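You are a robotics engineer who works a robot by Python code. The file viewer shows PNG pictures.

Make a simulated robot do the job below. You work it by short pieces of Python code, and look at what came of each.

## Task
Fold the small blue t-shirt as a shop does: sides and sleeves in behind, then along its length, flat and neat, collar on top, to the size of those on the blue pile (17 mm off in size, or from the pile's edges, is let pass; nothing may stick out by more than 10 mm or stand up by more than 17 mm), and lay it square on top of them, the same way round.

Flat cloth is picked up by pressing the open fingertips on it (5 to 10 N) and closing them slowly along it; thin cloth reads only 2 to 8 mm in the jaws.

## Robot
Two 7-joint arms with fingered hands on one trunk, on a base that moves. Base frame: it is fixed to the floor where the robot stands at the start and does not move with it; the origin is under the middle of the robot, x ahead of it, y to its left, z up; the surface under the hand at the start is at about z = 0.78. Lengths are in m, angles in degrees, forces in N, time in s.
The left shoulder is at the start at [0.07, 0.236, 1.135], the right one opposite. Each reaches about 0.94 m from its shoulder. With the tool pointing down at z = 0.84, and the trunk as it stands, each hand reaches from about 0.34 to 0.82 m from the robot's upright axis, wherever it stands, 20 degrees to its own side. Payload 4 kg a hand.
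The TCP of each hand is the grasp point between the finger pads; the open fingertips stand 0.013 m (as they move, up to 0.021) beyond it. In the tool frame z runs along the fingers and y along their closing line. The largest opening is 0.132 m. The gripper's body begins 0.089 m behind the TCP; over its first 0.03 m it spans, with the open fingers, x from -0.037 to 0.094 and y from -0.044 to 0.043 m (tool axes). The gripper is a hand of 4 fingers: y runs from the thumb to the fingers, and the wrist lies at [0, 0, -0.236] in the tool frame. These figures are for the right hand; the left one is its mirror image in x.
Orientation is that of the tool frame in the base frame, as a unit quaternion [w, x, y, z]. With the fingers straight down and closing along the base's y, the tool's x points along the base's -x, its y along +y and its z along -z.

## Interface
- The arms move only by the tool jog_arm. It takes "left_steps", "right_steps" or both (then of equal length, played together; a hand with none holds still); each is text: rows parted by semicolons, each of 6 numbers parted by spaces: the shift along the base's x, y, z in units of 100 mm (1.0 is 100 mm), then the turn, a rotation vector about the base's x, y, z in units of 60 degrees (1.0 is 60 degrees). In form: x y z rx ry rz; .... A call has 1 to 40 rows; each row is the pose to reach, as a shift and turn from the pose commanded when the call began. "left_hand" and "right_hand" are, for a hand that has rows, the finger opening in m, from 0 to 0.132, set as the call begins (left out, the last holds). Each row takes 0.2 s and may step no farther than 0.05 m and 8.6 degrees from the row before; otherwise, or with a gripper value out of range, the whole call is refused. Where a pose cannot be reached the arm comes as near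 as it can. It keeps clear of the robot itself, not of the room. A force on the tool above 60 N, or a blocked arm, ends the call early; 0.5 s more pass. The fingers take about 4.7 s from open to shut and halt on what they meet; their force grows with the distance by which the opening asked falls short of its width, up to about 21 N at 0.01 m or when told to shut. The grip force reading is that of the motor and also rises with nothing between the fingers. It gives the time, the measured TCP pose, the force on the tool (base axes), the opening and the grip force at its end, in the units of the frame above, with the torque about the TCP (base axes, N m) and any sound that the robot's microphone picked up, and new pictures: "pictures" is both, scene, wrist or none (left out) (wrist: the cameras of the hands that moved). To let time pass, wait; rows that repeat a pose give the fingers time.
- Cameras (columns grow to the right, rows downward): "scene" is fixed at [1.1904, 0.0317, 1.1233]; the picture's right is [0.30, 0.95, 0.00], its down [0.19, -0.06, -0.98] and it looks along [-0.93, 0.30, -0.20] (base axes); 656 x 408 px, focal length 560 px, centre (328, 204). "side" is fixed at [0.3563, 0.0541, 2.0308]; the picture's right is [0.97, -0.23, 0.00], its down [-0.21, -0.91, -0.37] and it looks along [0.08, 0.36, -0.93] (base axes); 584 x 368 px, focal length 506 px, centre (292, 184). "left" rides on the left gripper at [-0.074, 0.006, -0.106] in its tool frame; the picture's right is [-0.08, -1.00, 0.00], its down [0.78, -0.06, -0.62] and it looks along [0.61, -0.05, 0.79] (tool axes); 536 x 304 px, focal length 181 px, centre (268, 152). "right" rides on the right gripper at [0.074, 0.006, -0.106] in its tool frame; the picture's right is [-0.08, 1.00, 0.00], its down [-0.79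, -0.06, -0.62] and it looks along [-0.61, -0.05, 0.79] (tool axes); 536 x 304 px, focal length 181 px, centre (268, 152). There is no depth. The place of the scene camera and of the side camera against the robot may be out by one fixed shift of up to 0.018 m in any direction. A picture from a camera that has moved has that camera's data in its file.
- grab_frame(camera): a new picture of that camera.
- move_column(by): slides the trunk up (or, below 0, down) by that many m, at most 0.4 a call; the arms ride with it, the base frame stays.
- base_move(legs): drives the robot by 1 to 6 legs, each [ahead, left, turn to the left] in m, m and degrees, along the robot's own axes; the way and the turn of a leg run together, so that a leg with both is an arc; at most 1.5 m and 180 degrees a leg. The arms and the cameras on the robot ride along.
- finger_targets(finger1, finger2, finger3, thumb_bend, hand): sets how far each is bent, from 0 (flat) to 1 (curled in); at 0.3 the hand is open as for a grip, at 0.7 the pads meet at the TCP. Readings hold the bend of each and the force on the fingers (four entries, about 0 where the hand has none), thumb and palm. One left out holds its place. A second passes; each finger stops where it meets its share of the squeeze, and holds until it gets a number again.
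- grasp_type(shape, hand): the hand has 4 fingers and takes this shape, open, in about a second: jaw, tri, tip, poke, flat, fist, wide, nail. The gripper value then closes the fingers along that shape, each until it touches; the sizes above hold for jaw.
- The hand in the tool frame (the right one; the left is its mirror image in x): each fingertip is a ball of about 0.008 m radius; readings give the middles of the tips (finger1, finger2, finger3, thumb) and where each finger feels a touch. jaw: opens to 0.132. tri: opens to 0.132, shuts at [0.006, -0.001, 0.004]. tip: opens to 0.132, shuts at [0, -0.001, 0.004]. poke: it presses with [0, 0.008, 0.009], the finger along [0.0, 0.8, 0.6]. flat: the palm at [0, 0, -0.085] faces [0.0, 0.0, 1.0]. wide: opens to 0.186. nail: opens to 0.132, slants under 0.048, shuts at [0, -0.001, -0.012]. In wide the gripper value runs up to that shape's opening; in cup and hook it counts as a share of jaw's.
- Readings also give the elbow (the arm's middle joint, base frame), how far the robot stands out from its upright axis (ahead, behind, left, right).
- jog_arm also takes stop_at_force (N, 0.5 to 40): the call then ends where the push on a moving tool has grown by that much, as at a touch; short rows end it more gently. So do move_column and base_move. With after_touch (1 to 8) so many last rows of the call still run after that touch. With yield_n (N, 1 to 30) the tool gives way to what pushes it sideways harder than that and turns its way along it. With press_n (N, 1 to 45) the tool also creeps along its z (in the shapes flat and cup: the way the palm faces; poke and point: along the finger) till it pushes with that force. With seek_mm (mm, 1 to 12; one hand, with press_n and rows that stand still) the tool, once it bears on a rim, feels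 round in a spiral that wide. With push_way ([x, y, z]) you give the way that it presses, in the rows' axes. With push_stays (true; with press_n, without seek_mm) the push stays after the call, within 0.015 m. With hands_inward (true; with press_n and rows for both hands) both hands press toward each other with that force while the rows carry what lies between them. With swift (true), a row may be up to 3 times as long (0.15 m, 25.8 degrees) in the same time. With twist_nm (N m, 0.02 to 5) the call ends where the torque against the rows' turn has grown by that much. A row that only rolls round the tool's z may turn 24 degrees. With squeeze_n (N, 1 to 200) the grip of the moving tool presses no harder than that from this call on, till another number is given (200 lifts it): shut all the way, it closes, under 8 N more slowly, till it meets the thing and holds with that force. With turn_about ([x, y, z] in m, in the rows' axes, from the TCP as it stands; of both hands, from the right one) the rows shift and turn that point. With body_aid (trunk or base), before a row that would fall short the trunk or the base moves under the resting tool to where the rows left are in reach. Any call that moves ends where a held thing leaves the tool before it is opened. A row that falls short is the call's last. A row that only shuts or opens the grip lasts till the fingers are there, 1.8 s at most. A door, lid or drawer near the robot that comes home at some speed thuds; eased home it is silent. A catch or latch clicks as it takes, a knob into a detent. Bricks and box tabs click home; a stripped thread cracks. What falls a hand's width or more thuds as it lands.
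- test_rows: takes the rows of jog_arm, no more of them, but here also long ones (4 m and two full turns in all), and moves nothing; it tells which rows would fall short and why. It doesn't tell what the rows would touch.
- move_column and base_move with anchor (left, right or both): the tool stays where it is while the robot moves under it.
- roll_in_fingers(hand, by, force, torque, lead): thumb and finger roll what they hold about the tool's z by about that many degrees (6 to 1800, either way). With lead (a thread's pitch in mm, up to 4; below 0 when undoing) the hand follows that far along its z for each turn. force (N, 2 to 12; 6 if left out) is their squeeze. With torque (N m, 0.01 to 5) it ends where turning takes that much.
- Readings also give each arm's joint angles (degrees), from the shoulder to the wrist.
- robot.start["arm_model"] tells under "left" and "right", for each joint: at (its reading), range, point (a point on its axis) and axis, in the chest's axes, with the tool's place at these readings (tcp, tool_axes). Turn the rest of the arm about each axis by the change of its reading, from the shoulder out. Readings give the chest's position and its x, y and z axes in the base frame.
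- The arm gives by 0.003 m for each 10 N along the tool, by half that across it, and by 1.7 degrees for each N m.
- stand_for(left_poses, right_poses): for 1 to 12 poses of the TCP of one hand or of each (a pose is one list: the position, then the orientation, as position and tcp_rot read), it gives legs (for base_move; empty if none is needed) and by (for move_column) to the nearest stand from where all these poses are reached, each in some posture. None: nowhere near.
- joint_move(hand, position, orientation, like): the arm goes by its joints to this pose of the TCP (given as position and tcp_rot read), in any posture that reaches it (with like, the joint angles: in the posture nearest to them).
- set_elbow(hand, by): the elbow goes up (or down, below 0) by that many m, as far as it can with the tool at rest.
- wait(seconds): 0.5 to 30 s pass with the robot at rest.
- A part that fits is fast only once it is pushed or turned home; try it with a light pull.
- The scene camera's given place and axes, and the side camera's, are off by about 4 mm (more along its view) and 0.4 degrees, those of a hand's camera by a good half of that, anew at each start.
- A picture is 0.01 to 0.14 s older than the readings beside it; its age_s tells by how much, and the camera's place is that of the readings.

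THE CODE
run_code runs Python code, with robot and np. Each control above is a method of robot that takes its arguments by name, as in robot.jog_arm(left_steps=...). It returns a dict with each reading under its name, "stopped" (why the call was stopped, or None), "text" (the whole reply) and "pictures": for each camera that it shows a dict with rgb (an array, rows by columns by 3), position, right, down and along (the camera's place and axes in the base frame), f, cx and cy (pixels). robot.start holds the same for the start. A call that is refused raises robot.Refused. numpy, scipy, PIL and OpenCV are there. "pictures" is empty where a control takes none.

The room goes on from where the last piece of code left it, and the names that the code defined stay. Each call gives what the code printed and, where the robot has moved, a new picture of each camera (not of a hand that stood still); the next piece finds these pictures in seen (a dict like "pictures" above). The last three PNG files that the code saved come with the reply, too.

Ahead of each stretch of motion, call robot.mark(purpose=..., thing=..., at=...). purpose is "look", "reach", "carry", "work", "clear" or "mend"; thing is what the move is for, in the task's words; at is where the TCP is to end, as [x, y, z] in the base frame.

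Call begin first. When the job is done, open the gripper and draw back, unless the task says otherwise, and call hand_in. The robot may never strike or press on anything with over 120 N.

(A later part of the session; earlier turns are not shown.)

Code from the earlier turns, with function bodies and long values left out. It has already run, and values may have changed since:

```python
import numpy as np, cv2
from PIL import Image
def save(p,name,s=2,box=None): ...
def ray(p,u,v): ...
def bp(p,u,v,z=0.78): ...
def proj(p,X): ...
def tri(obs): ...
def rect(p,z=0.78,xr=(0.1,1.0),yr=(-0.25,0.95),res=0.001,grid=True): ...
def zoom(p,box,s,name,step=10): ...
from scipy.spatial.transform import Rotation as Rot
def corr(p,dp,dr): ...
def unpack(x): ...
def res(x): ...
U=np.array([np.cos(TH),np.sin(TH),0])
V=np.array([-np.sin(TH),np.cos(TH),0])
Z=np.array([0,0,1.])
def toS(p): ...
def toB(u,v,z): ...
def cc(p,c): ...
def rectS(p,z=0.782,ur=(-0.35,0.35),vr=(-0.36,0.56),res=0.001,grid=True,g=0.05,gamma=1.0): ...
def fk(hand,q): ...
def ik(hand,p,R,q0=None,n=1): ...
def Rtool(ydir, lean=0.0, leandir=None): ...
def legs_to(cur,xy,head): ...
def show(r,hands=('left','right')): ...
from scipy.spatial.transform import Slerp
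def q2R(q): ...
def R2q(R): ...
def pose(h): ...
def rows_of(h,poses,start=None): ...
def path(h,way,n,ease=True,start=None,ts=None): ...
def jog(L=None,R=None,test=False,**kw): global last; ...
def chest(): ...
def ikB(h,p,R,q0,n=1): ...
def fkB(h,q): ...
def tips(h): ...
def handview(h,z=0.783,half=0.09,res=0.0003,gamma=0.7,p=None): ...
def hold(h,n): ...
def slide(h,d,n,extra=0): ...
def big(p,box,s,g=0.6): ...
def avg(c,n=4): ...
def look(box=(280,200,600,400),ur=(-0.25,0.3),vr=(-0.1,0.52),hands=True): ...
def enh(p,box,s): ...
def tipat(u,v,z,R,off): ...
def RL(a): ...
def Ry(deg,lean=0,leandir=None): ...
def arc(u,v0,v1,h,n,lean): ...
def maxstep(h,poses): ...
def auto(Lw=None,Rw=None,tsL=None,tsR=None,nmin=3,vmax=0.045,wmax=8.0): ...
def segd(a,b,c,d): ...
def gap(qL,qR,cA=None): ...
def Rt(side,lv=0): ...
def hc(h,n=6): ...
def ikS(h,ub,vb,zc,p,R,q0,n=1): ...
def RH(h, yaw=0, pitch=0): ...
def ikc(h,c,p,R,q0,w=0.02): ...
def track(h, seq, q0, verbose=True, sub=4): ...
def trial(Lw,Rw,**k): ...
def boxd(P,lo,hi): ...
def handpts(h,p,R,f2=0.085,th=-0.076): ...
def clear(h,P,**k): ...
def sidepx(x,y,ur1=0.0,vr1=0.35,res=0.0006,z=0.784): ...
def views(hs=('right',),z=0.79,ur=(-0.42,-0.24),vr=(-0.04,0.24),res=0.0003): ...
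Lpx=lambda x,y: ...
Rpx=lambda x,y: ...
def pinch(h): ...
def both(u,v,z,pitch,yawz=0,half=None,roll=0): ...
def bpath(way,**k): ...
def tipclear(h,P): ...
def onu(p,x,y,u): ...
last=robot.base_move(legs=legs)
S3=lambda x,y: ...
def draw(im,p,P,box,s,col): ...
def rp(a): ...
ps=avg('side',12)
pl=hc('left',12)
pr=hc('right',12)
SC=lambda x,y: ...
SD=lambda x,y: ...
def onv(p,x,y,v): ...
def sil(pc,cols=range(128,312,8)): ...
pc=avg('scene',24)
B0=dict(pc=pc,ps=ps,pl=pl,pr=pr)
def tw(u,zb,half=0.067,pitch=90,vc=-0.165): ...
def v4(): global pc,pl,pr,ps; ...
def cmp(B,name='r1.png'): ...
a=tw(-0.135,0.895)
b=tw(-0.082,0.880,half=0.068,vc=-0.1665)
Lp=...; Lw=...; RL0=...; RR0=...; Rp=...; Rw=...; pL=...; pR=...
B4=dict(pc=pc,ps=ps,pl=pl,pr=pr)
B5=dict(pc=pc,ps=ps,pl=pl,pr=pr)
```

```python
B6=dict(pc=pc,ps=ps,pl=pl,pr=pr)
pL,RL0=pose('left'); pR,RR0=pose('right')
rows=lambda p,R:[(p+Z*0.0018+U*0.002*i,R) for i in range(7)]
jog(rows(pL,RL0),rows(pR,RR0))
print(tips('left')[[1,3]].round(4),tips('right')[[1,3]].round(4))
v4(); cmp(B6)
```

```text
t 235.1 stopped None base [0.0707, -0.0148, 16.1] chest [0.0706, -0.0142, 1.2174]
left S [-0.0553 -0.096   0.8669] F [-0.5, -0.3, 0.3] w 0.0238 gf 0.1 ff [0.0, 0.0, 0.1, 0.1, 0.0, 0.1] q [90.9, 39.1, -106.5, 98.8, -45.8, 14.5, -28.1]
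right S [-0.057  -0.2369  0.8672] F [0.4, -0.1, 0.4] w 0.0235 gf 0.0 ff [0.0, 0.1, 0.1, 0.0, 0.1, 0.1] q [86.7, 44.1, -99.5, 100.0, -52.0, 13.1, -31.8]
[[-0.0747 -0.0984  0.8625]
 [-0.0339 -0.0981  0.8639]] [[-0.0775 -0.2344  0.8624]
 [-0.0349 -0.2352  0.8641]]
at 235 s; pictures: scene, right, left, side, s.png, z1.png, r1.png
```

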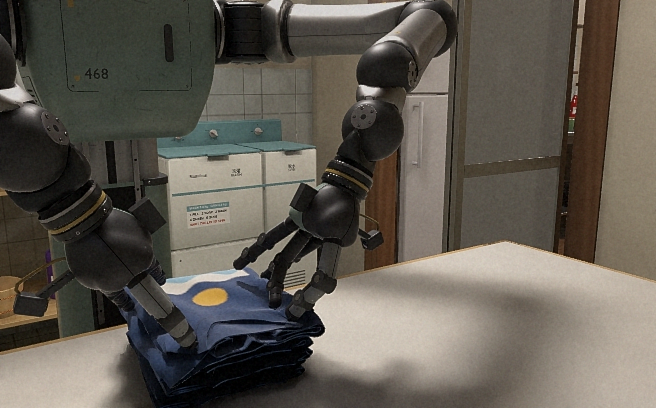

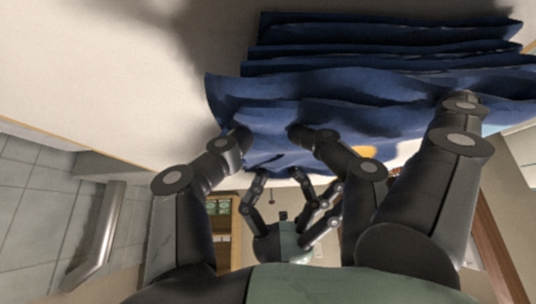

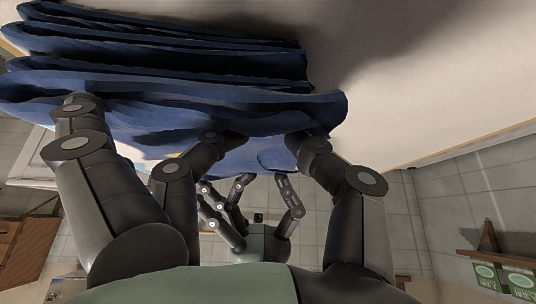

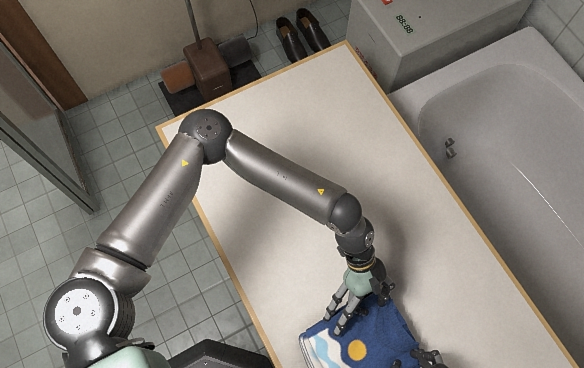

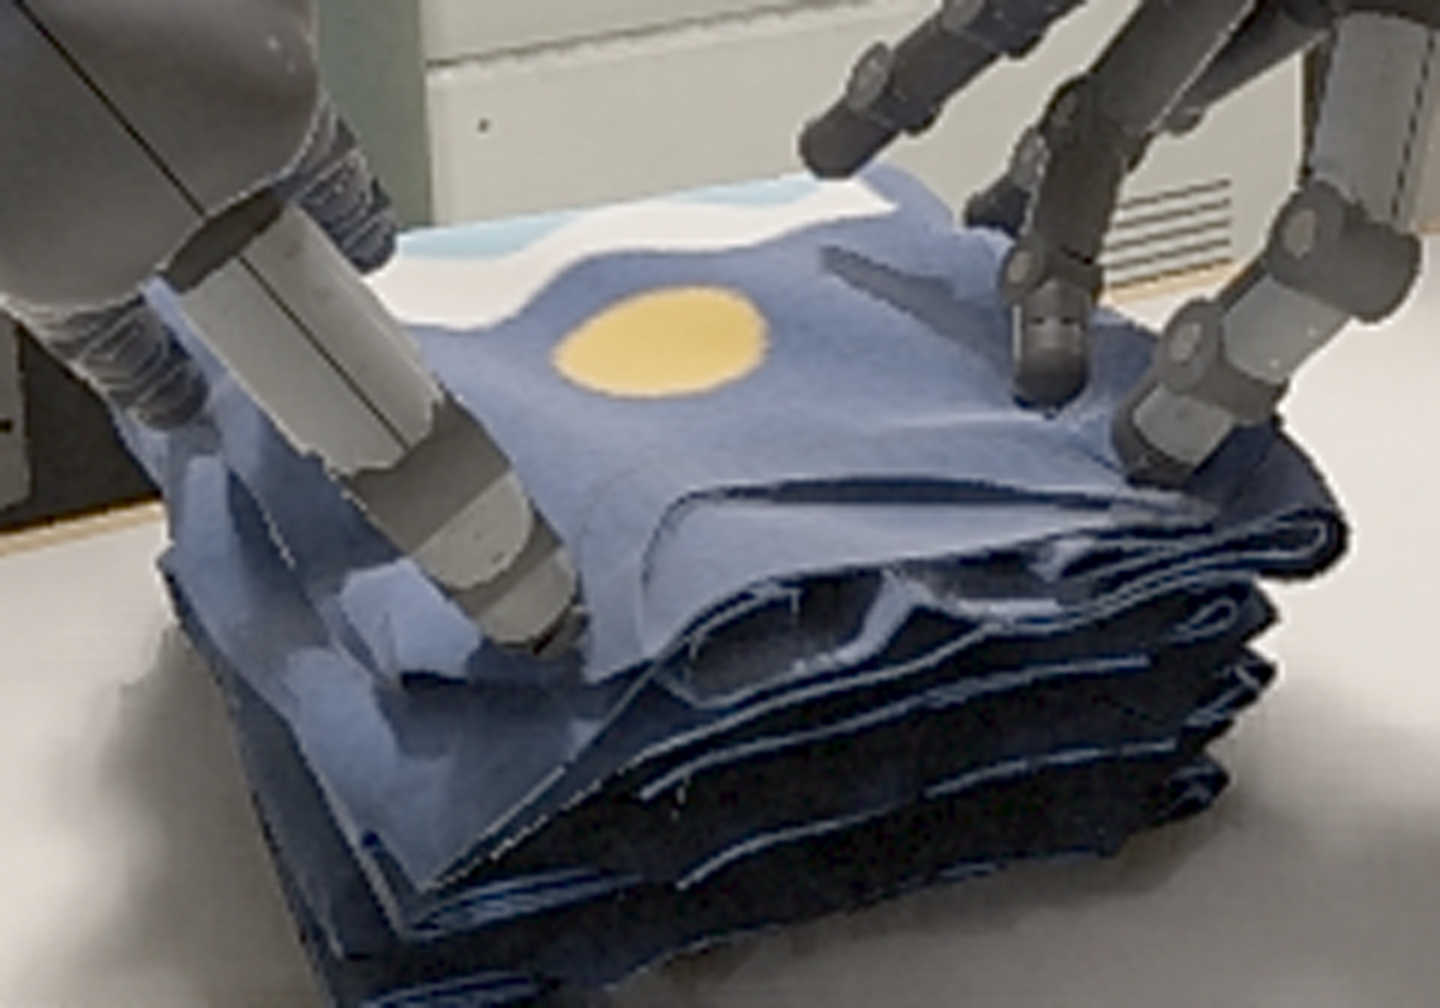

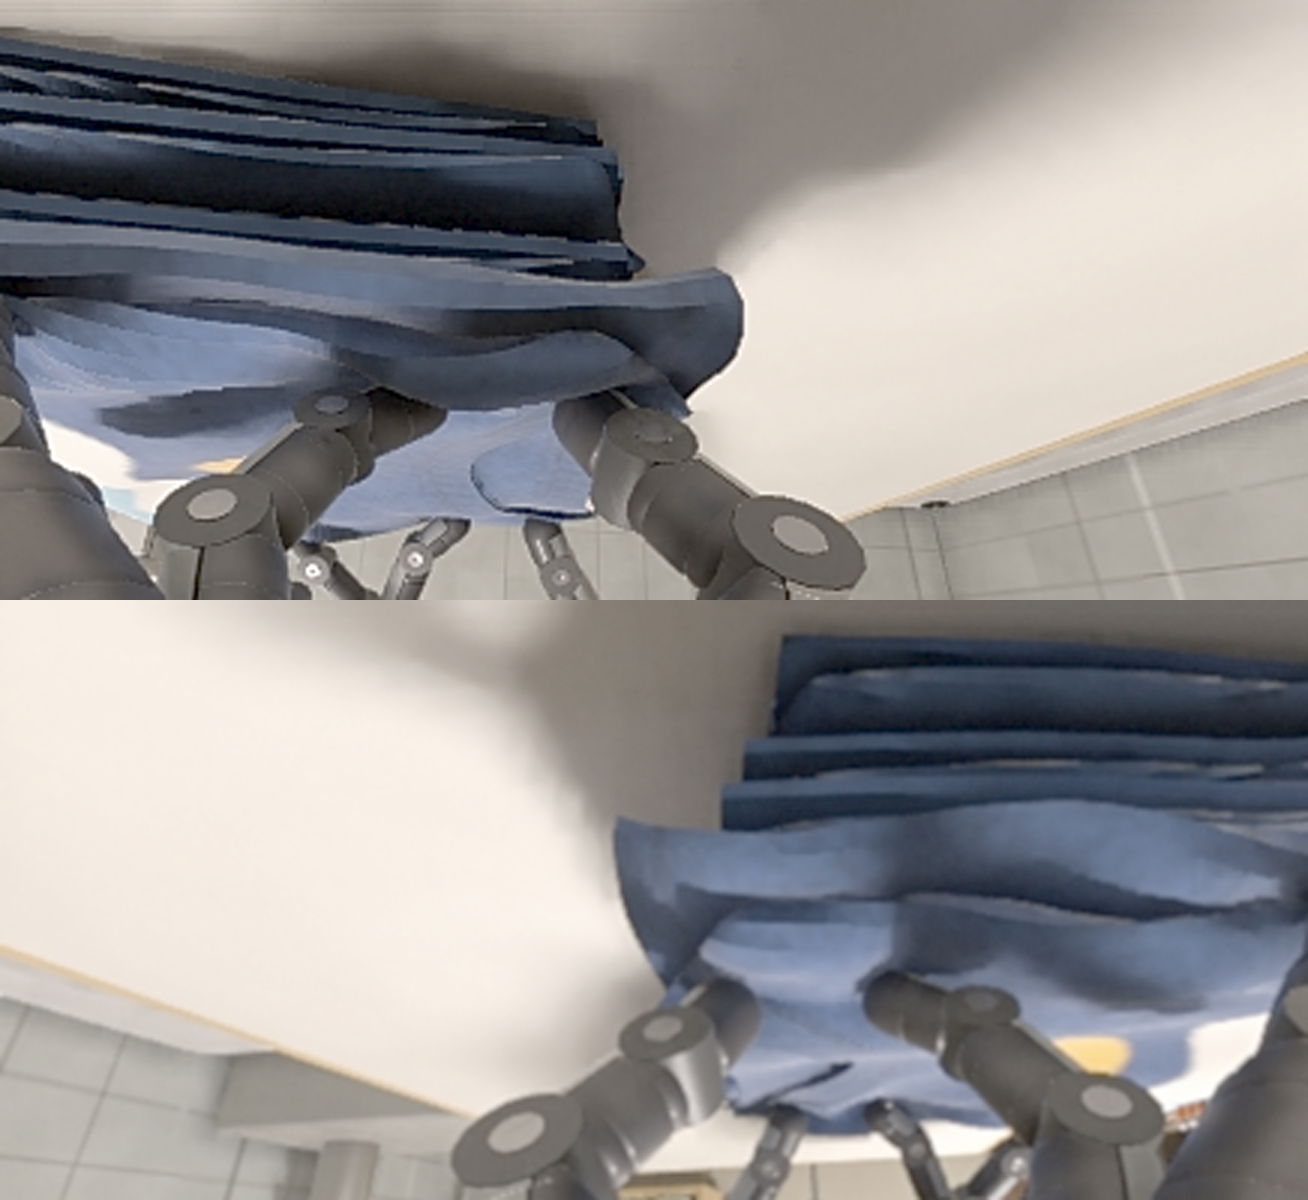

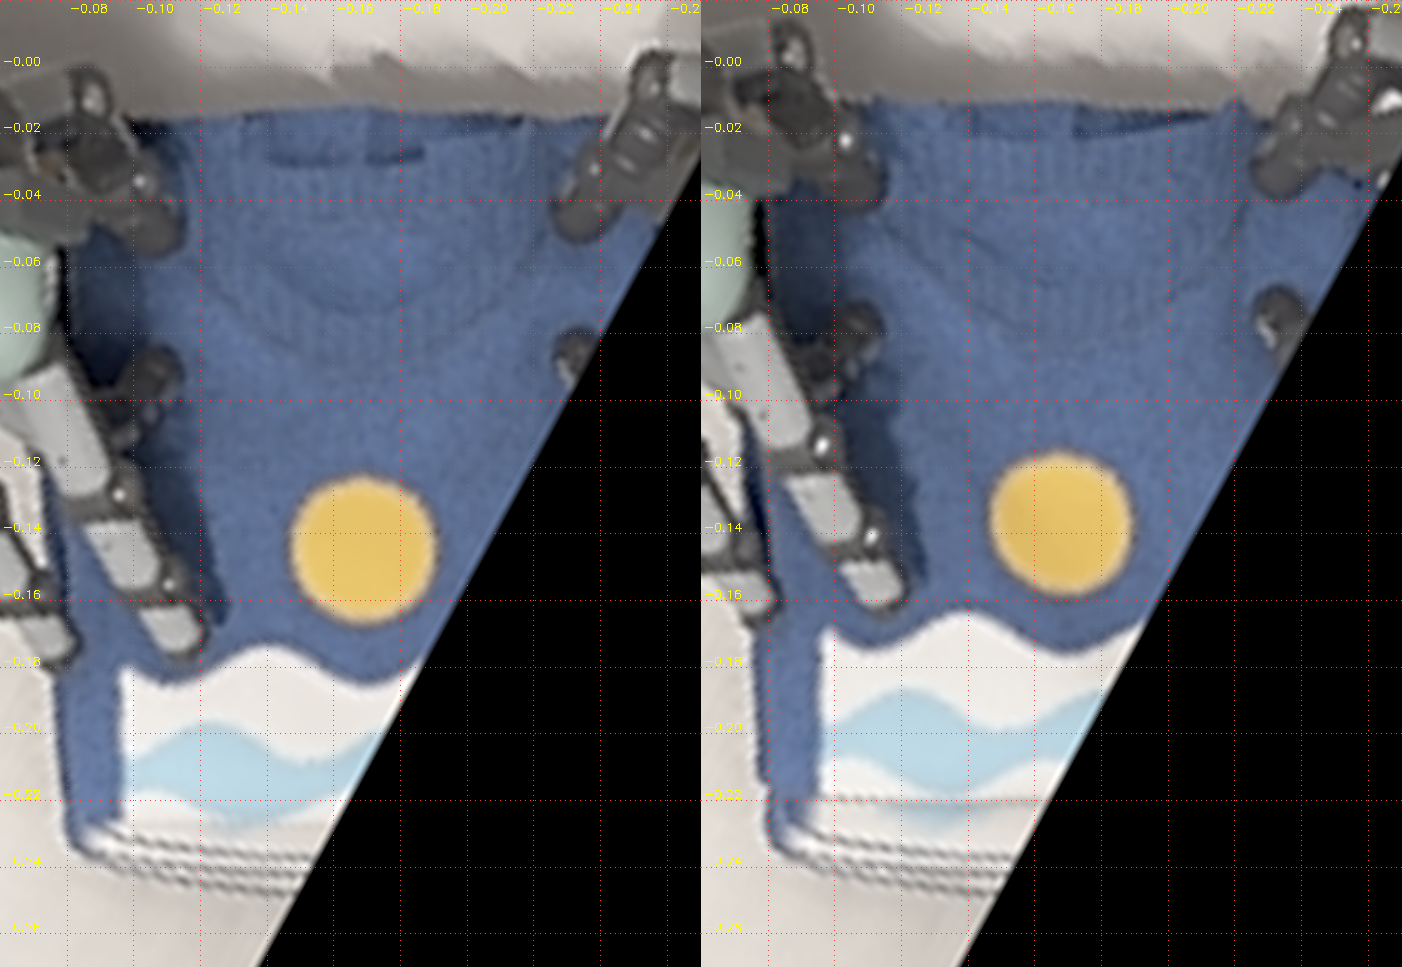

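```python
B7=dict(pc=pc,ps=ps,pl=pl,pr=pr)
pL,RL0=pose('left'); pR,RR0=pose('right')
Lw=[(pL+Z*0.025,RL0),(toB(-0.11,-0.055,0.915),RH('left',36,90))]; Rw=[(pR+Z*0.025,RR0),(toB(-0.11,-0.28,0.915),RH('right',36,90))]
Lp,Rp=auto(Lw,Rw,nmin=7,tsL=[0,0.4,1],tsR=[0,0.4,1]); jog(Lp,Rp)
if last['stopped']:
    pL,RL0=pose('left'); pR,RR0=pose('right')
    Lp,Rp=auto([(np.r_[pL[:2],0.895],RL0),Lw[1]],[(np.r_[pR[:2],0.895],RR0),Rw[1]],nmin=5); jog(Lp,Rp)
v4(); cmp(B7)
```

```text
t 237.0 stopped None base [0.0707, -0.0148, 16.1] chest [0.0702, -0.0144, 1.2174]
left S [-0.1104 -0.0546  0.915 ] F [-0.1, 0.0, 0.2] w 0.0238 gf 0.1 ff [0.0, 0.0, 0.0, 0.1, 0.0, 0.1] q [93.7, 53.3, -103.4, 113.5, -47.7, 15.9, -27.1]
right S [-0.11   -0.2803  0.9145] F [0.6, 0.2, 0.1] w 0.0235 gf 0.1 ff [0.0, 0.0, 0.0, 0.1, 0.0, 0.0] q [88.3, 58.5, -95.9, 114.1, -53.4, 15.6, -31.0]
at 237 s; pictures: scene, right, left, side, s.png, z1.png, r1.png
```

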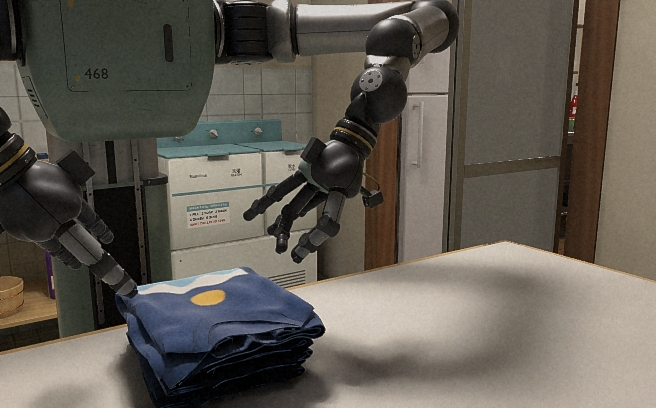

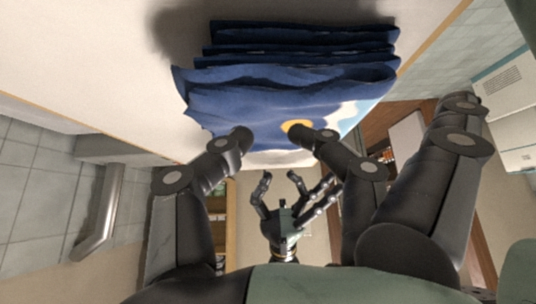

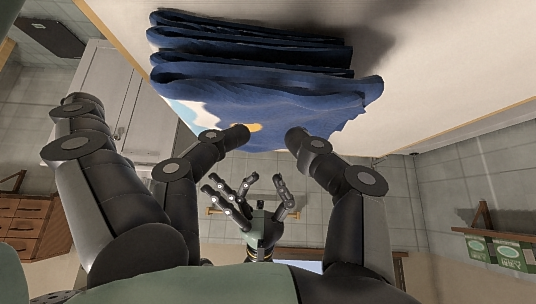

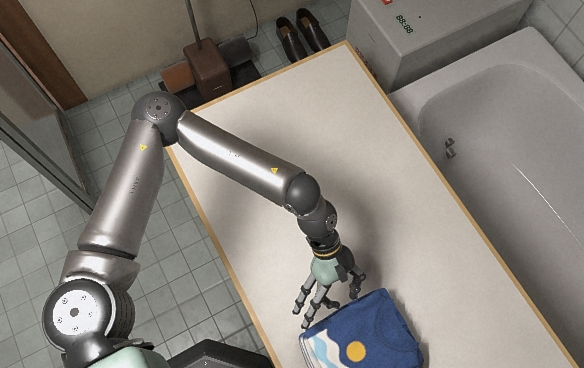

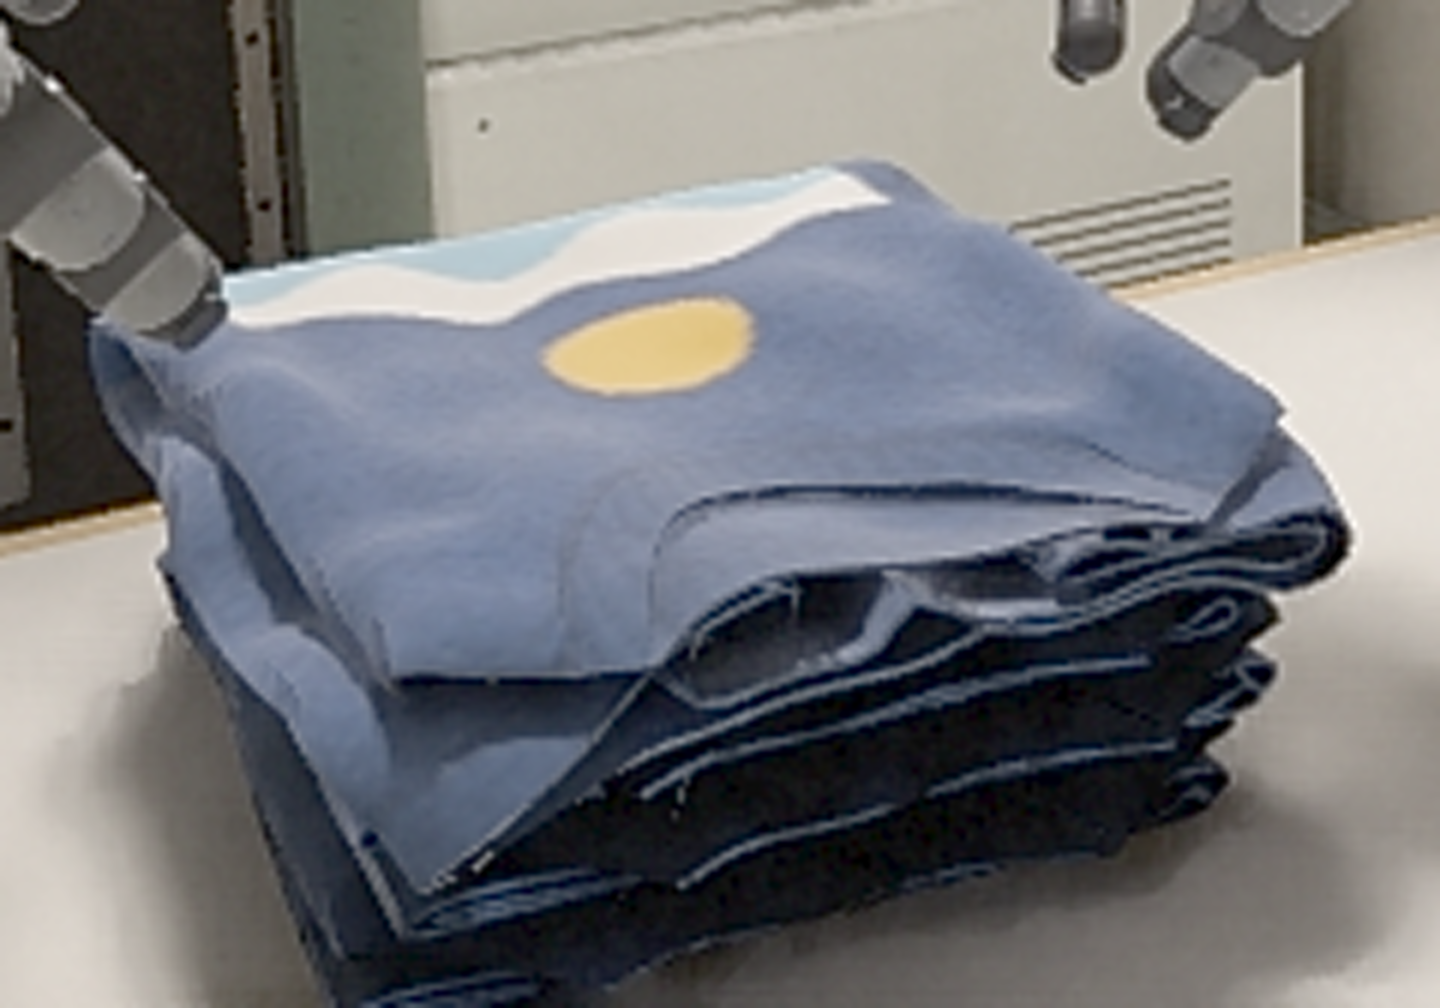

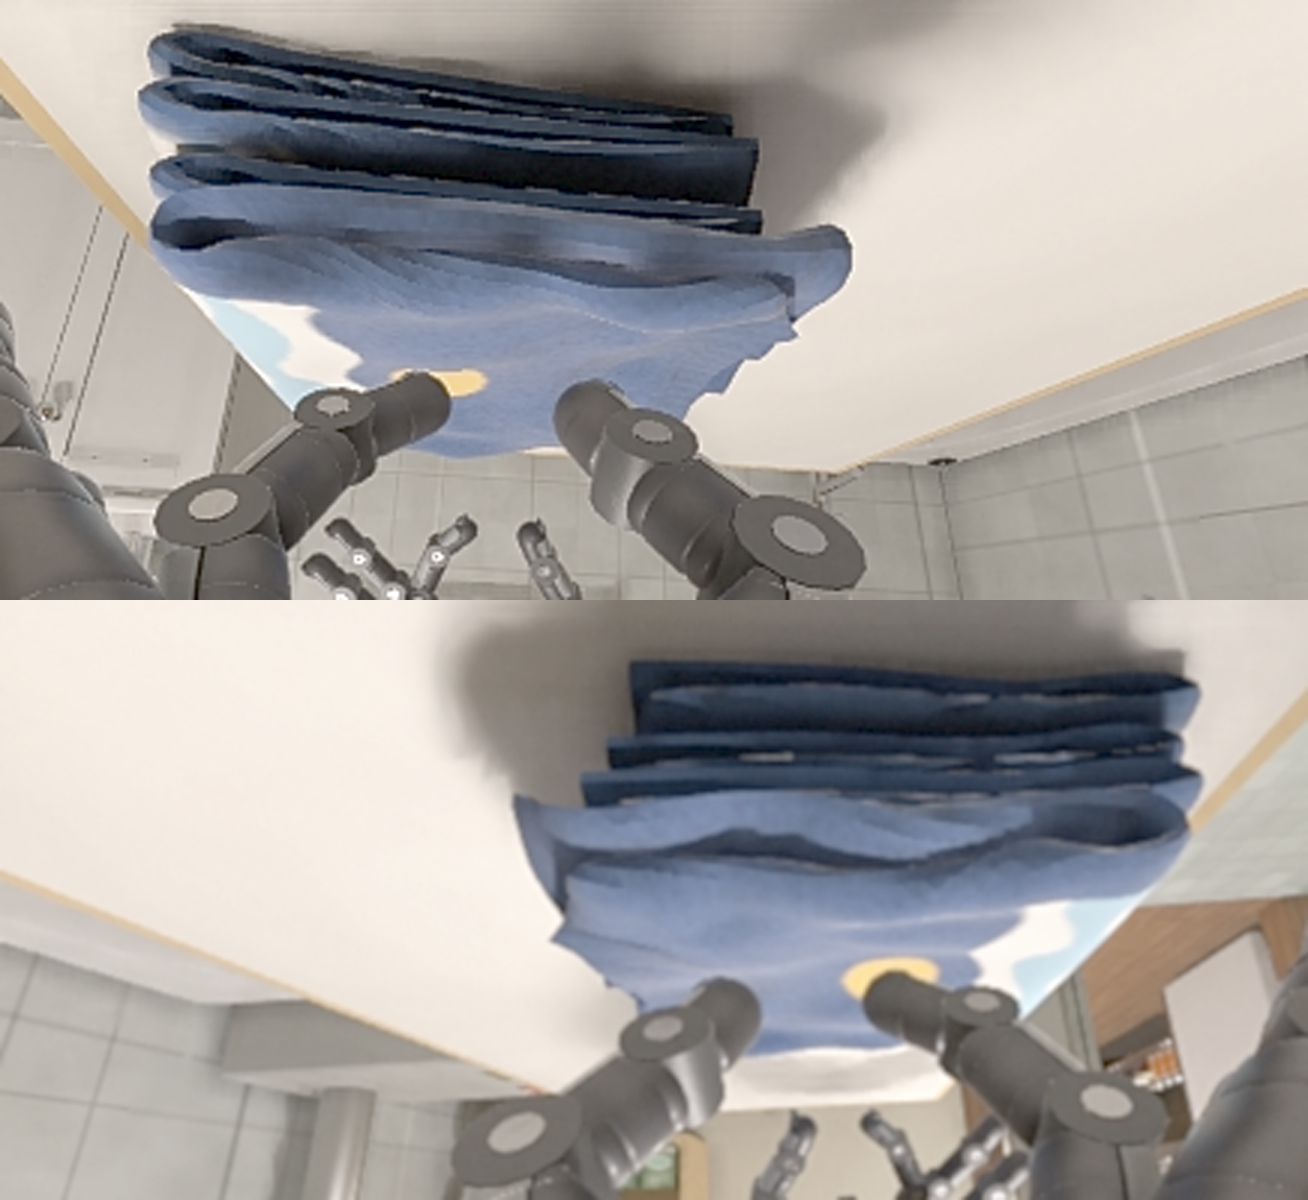

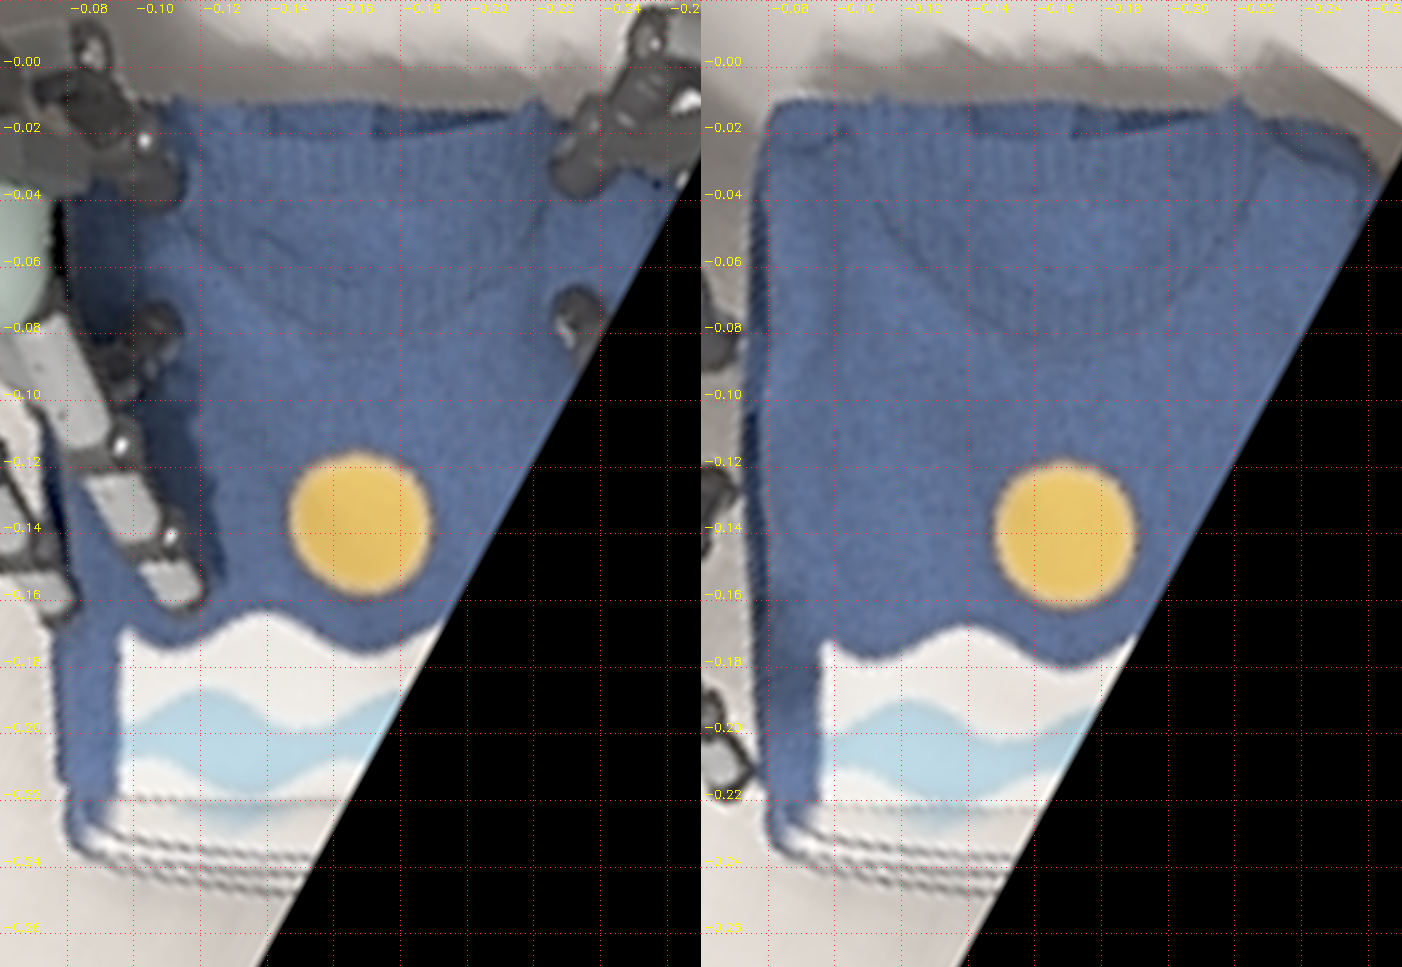

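```python
B8=dict(pc=pc,ps=ps,pl=pl,pr=pr)
pl=hc('left',16); pr=hc('right',16)
ZL=lambda x,y:(pl,100+x/3,y/3); ZR=lambda x,y:(pr,x/3,(y-600)/3)
for nm,a in {'L open':(190,233),'L apex':(150,232),'L low lip':(195,218),'L up lip':(195,250),'pile L apex':(150,178)}.items(): print(nm,onv(*ZL(*a),-0.078).round(4))
for nm,a,b in [('R open',(1135,825),(128,392)),('R apex',(1188,826),(92,350)),('R hem corner',(515,797),(425,888)),('R shoulder',(568,880),(395,682)),('R neck',(553,938),(655,672)),('R bulge',(780,790),(170,545))]:
    X,e=tri([ZR(*a),SC(*b)]); print(nm,toS(X).round(4),e)
for nm,a in {'R low lip':(1135,797),'R up lip':(1135,845),'pile R apex':(1200,782)}.items(): print(nm,onv(*ZR(*a),-0.252).round(4))
Image.fromarray(np.hstack([np.rot90(big(pl,(140,0,220,110),8,0.45),2),np.rot90(big(pr,(325,15,405,125),8,0.45),2)])).save('z1.png')
def RK(h,lean=50):
    s=1 if h=='left' else -1
    return Rtool(-s*V,lean,s*V)
TH_OFF=np.array([0,-0.0325,0.0045])
pre={'left':tipat(-0.207,-0.078+0.03,0.862,RK('left'),TH_OFF),'right':tipat(-0.207,-0.254-0.03,0.862,RK('right'),TH_OFF)}
Lp,Rp,ok=trial([pre['left']],[pre['right']],nmin=8)
```

```text
L open [-0.2069 -0.078   0.8525]
L apex [-0.2185 -0.078   0.8532]
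L low lip [-0.2065 -0.078   0.847 ]
L up lip [-0.2043 -0.078   0.8582]
pile L apex [-0.2228 -0.078   0.8338]
R open [-0.2086 -0.2565  0.8484] [array([-0.2, -1.2]), array([ 0.3, -0.8])]
R apex [-0.2204 -0.2609  0.8542] [array([-0.1, -0.4]), array([ 0.1, -0.2])]
R hem corner [-0.0146 -0.2589  0.8248] [array([0.5, 1.1]), array([-0.6,  0.9])]
R shoulder [-0.0327 -0.2557  0.8541] [array([0., 0.]), array([-0. ,  0.1])]
R neck [-0.0091 -0.2192  0.8547] [array([0.3, 0.8]), array([-0.4,  0.9])]
R bulge [-0.1041 -0.2776  0.8524] [array([1.7, 6.8]), array([-2.8,  4.3])]
R low lip [-0.2135 -0.252   0.836 ]
R up lip [-0.2099 -0.252   0.8535]
pile R apex [-0.2344 -0.252   0.8323]
15 ['every row is in reach']
at 237 s; pictures: scene, side, z1.png
```

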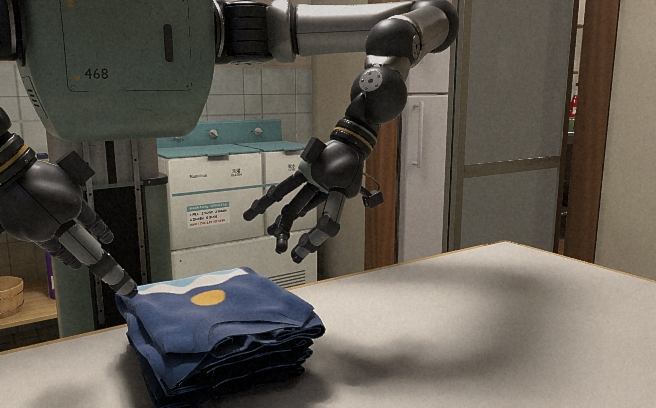

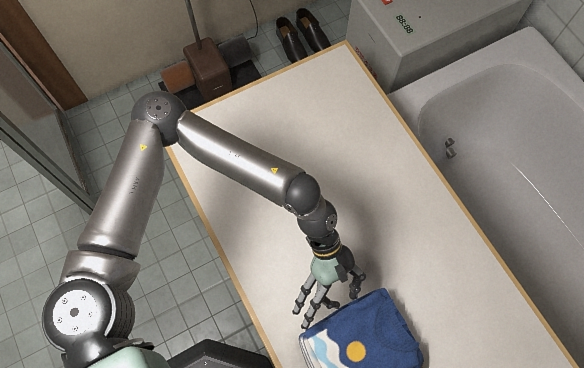

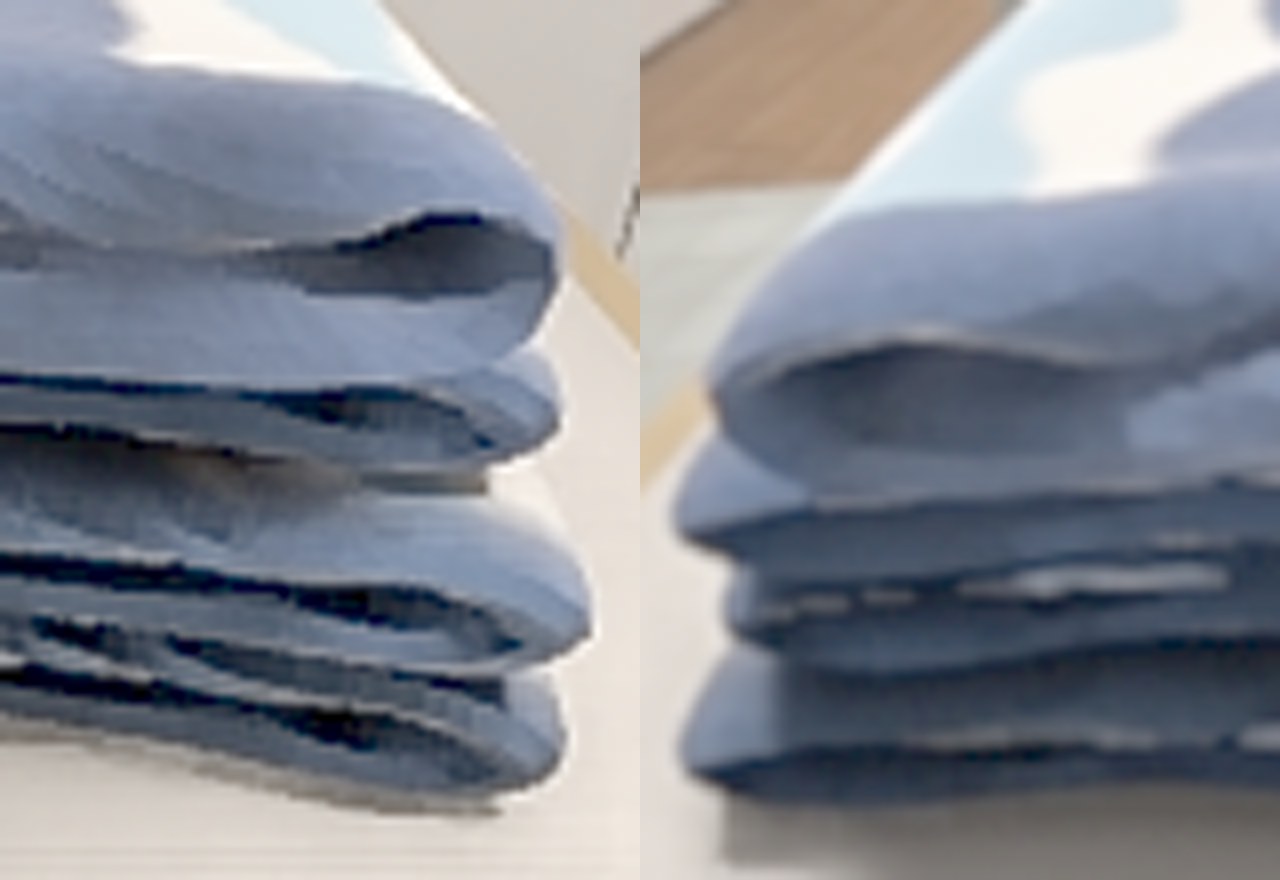

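```python
TH={h:np.array(last[h+'_fingertips'][3]) for h in('left','right')}; print(TH)
LAM=58
def thumb(h,u,v,z,lam=None): return tipat(u,v,z,RK(h,lam or LAM),TH[h])
midL=thumb('left',-0.19,-0.078+0.04,0.885); midR=thumb('right',-0.19,-0.255-0.04,0.885)
def half(h,tg,f):
    R0=pose(h)[1]; return Slerp([0,1],Rot.from_matrix([R0,tg[1]]))(f).as_matrix()
Lw=[(midL[0],half('left',midL,0.8)),thumb('left',-0.206,-0.078+0.026,0.854)]
Rw=[(midR[0],half('right',midR,0.8)),thumb('right',-0.207,-0.256-0.026,0.852)]
Lp,Rp,ok=trial(Lw,Rw,nmin=10)
def cl(h,P):
    ft=np.array(last[h+'_fingertips']); return min(boxd(np.array([toS(p+R@f) for f in ft]),np.array([-0.245,-0.268,0.78]),np.array([-0.005,-0.072,0.872])).min() for p,R in P)-0.008
dd=min(np.linalg.norm(a[0]+a[1]@f-b[0]-b[1]@g) for a,b in zip(Lp,Rp) for f in np.array(last['left_fingertips']) for g in np.array(last['right_fingertips']))
print(cl('left',Lp),cl('right',Rp),dd)
if ok and min(cl('left',Lp),cl('right',Rp))>0.003:
    robot.mark(purpose='mend',thing='small blue t-shirt',at=list(Rw[-1][0]))
    jog(Lp,Rp)
    print(tips('left').round(4),tips('right').round(4))
    v4(); Image.fromarray(np.hstack([big(pl,(170,40,400,240),3,0.5),big(pr,(136,40,366,240),3,0.5)])).save('z1.png')
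```

```text
{'left': array([ 0.0001, -0.0214,  0.0037]), 'right': array([ 0.0002, -0.0221,  0.0035])}
16 ['every row is in reach']
0.007996272089294772 0.006000000000000012 0.12429858610010087
t 240.6 stopped None base [0.0707, -0.0148, 16.1] chest [0.0695, -0.0142, 1.2177]
left S [-0.2056 -0.0609  0.8739] F [-1.2, 0.3, 3.3] w 0.0238 gf 0.0 ff [0.0, 0.1, 0.1, 0.1, 0.0, 0.0] q [70.8, 69.3, -101.5, 122.6, -25.1, 19.1, 48.4]
right S [-0.206  -0.2734  0.872 ] F [0.3, -0.1, 0.9] w 0.0235 gf 0.0 ff [0.1, 0.1, 0.0, 0.1, 0.0, 0.0] q [65.2, 74.1, -94.9, 122.5, -28.5, 21.5, 45.8]
[[-0.2288 -0.1047  0.9668]
 [-0.2058 -0.0755  0.8878]
 [-0.1826 -0.1053  0.9673]
 [-0.2055 -0.0527  0.8538]] [[-0.2284 -0.2295  0.966 ]
 [-0.2064 -0.2579  0.8865]
 [-0.1826 -0.2286  0.9651]
 [-0.2063 -0.2822  0.8514]]
at 241 s; pictures: scene, right, left, side, s.png, r1.png, z1.png
```

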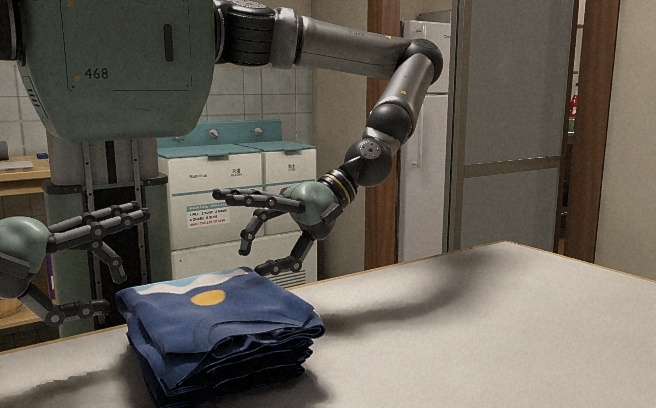

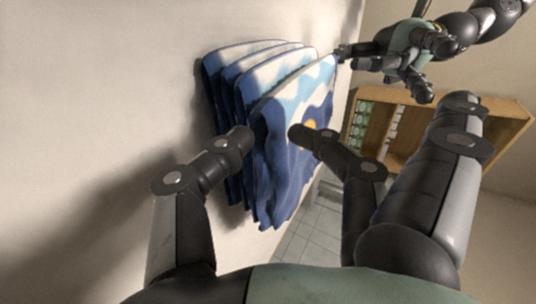

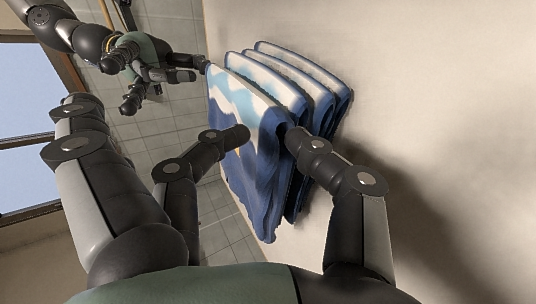

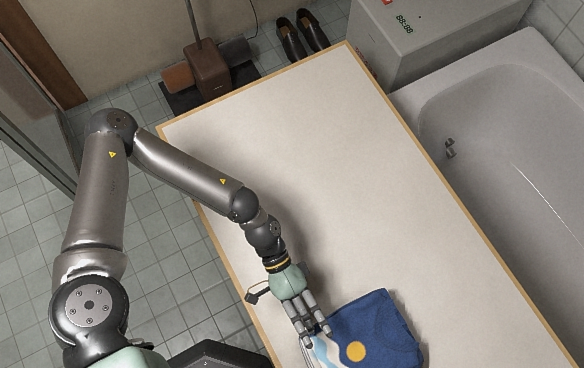

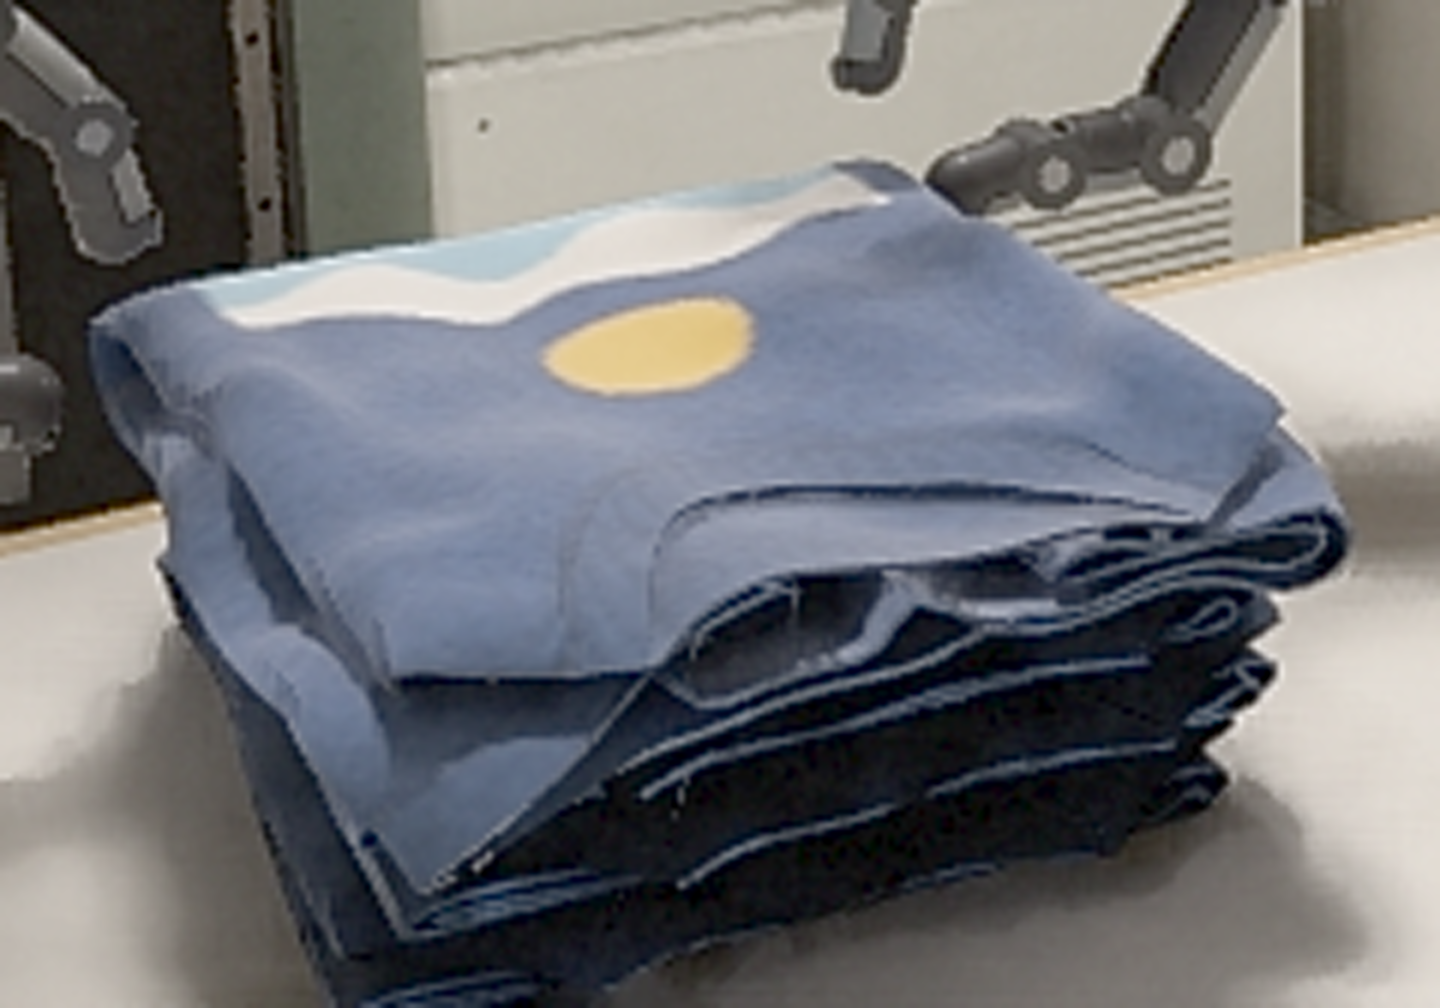

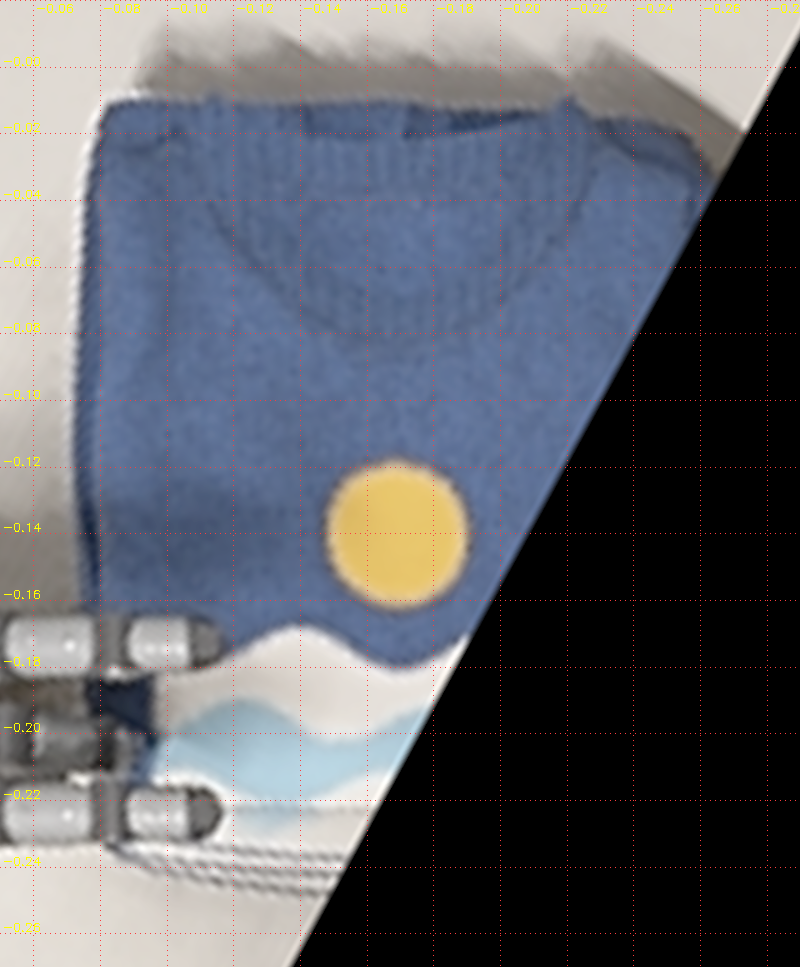

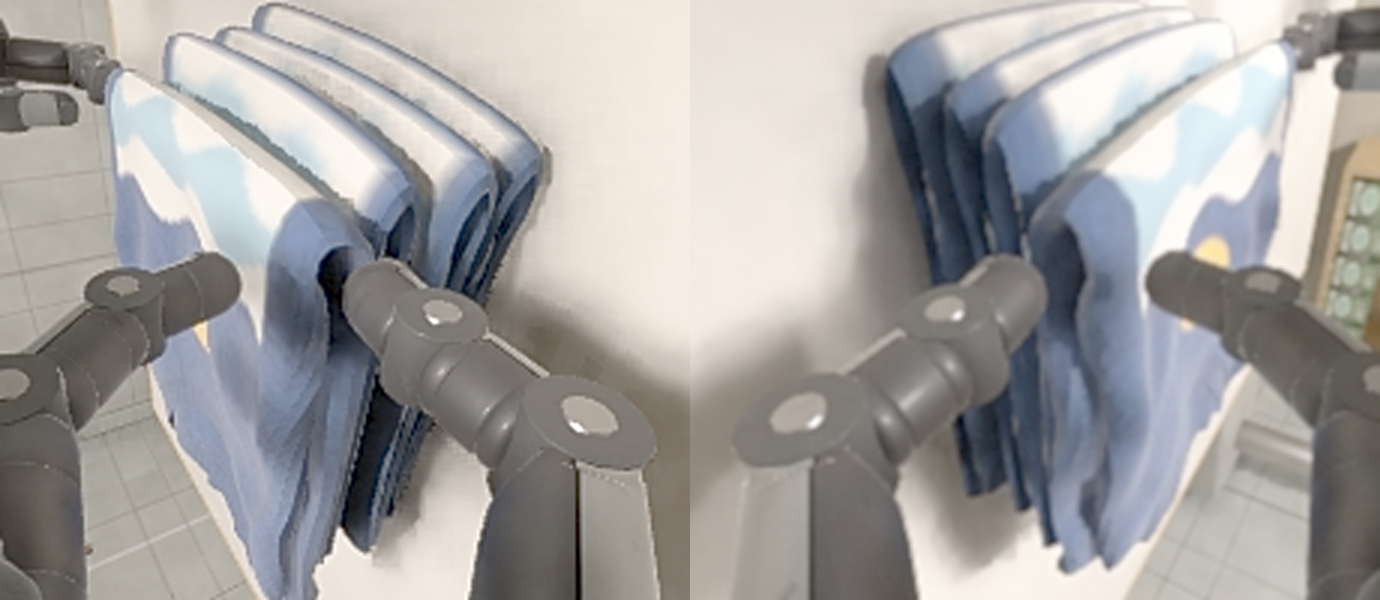

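```python
pl=hc('left',12); pr=hc('right',12)
out=[]
for h,p,box,ve,s_ in(('left',pl,(230,80,330,180),-0.078,-1),('right',pr,(205,80,305,180),-0.256,1)):
    im=big(p,box,7,0.45); t0=tips(h)[3]
    for dv in (0,abs(ve-t0[1]),abs(ve-t0[1])+0.01):
        c=toB(t0[0],t0[1]+s_*dv,t0[2])
        ring=np.array([proj(p,c+0.008*(np.cos(a)*U+np.sin(a)*Z)) for a in np.linspace(0,2*np.pi,24)])
        cv2.polylines(im,[((ring-np.array(box[:2]))*7).astype(np.int32)],True,(0,255,0) if dv else (255,255,0),1)
    out.append(im)
Image.fromarray(np.hstack(out)).save('z1.png')
box=(80,255,160,335); im=big(pc,box,10,0.5); t0=tips('right')[3]
for dv in (0,0.026):
    c=toB(t0[0],t0[1]+dv,t0[2]); ring=np.array([proj(pc,c+0.008*(np.cos(a)*U+np.sin(a)*Z)) for a in np.linspace(0,2*np.pi,24)])
    cv2.polylines(im,[((ring-np.array(box[:2]))*10).astype(np.int32)],True,(0,255,0) if dv else (255,255,0),1)
box2=(220,240,300,320); im2=big(pc,box2,10,0.5); t0=tips('left')[3]
for dv in (0,-0.025):
    c=toB(t0[0],t0[1]+dv,t0[2]); ring=np.array([proj(pc,c+0.008*(np.cos(a)*U+np.sin(a)*Z)) for a in np.linspace(0,2*np.pi,24)])
    cv2.polylines(im2,[((ring-np.array(box2[:2]))*10).astype(np.int32)],True,(0,255,0) if dv else (255,255,0),1)
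Image.fromarray(np.hstack([im,im2])).save('s.png')
X,e=tri([(pl,170+318/3,40+275/3),(B8['pl'],140+(640-455)/8,110-212/8)]); print('L upper lip',toS(X).round(4),e)
X,e=tri([(pr,136+(1081-690)/3,40+258/3),(B8['pr'],325+(1280-915)/8,125-335/8)]); print('R upper lip',toS(X).round(4),e)
```

```text
L upper lip [-0.2035 -0.0735  0.8602] [array([-1.5, -0.1]), array([-0.2, -1.4])]
R upper lip [-0.2016 -0.2542  0.8557] [array([ 0.3, -0. ]), array([ 0. , -0.3])]
at 241 s; pictures: z1.png, s.png
```

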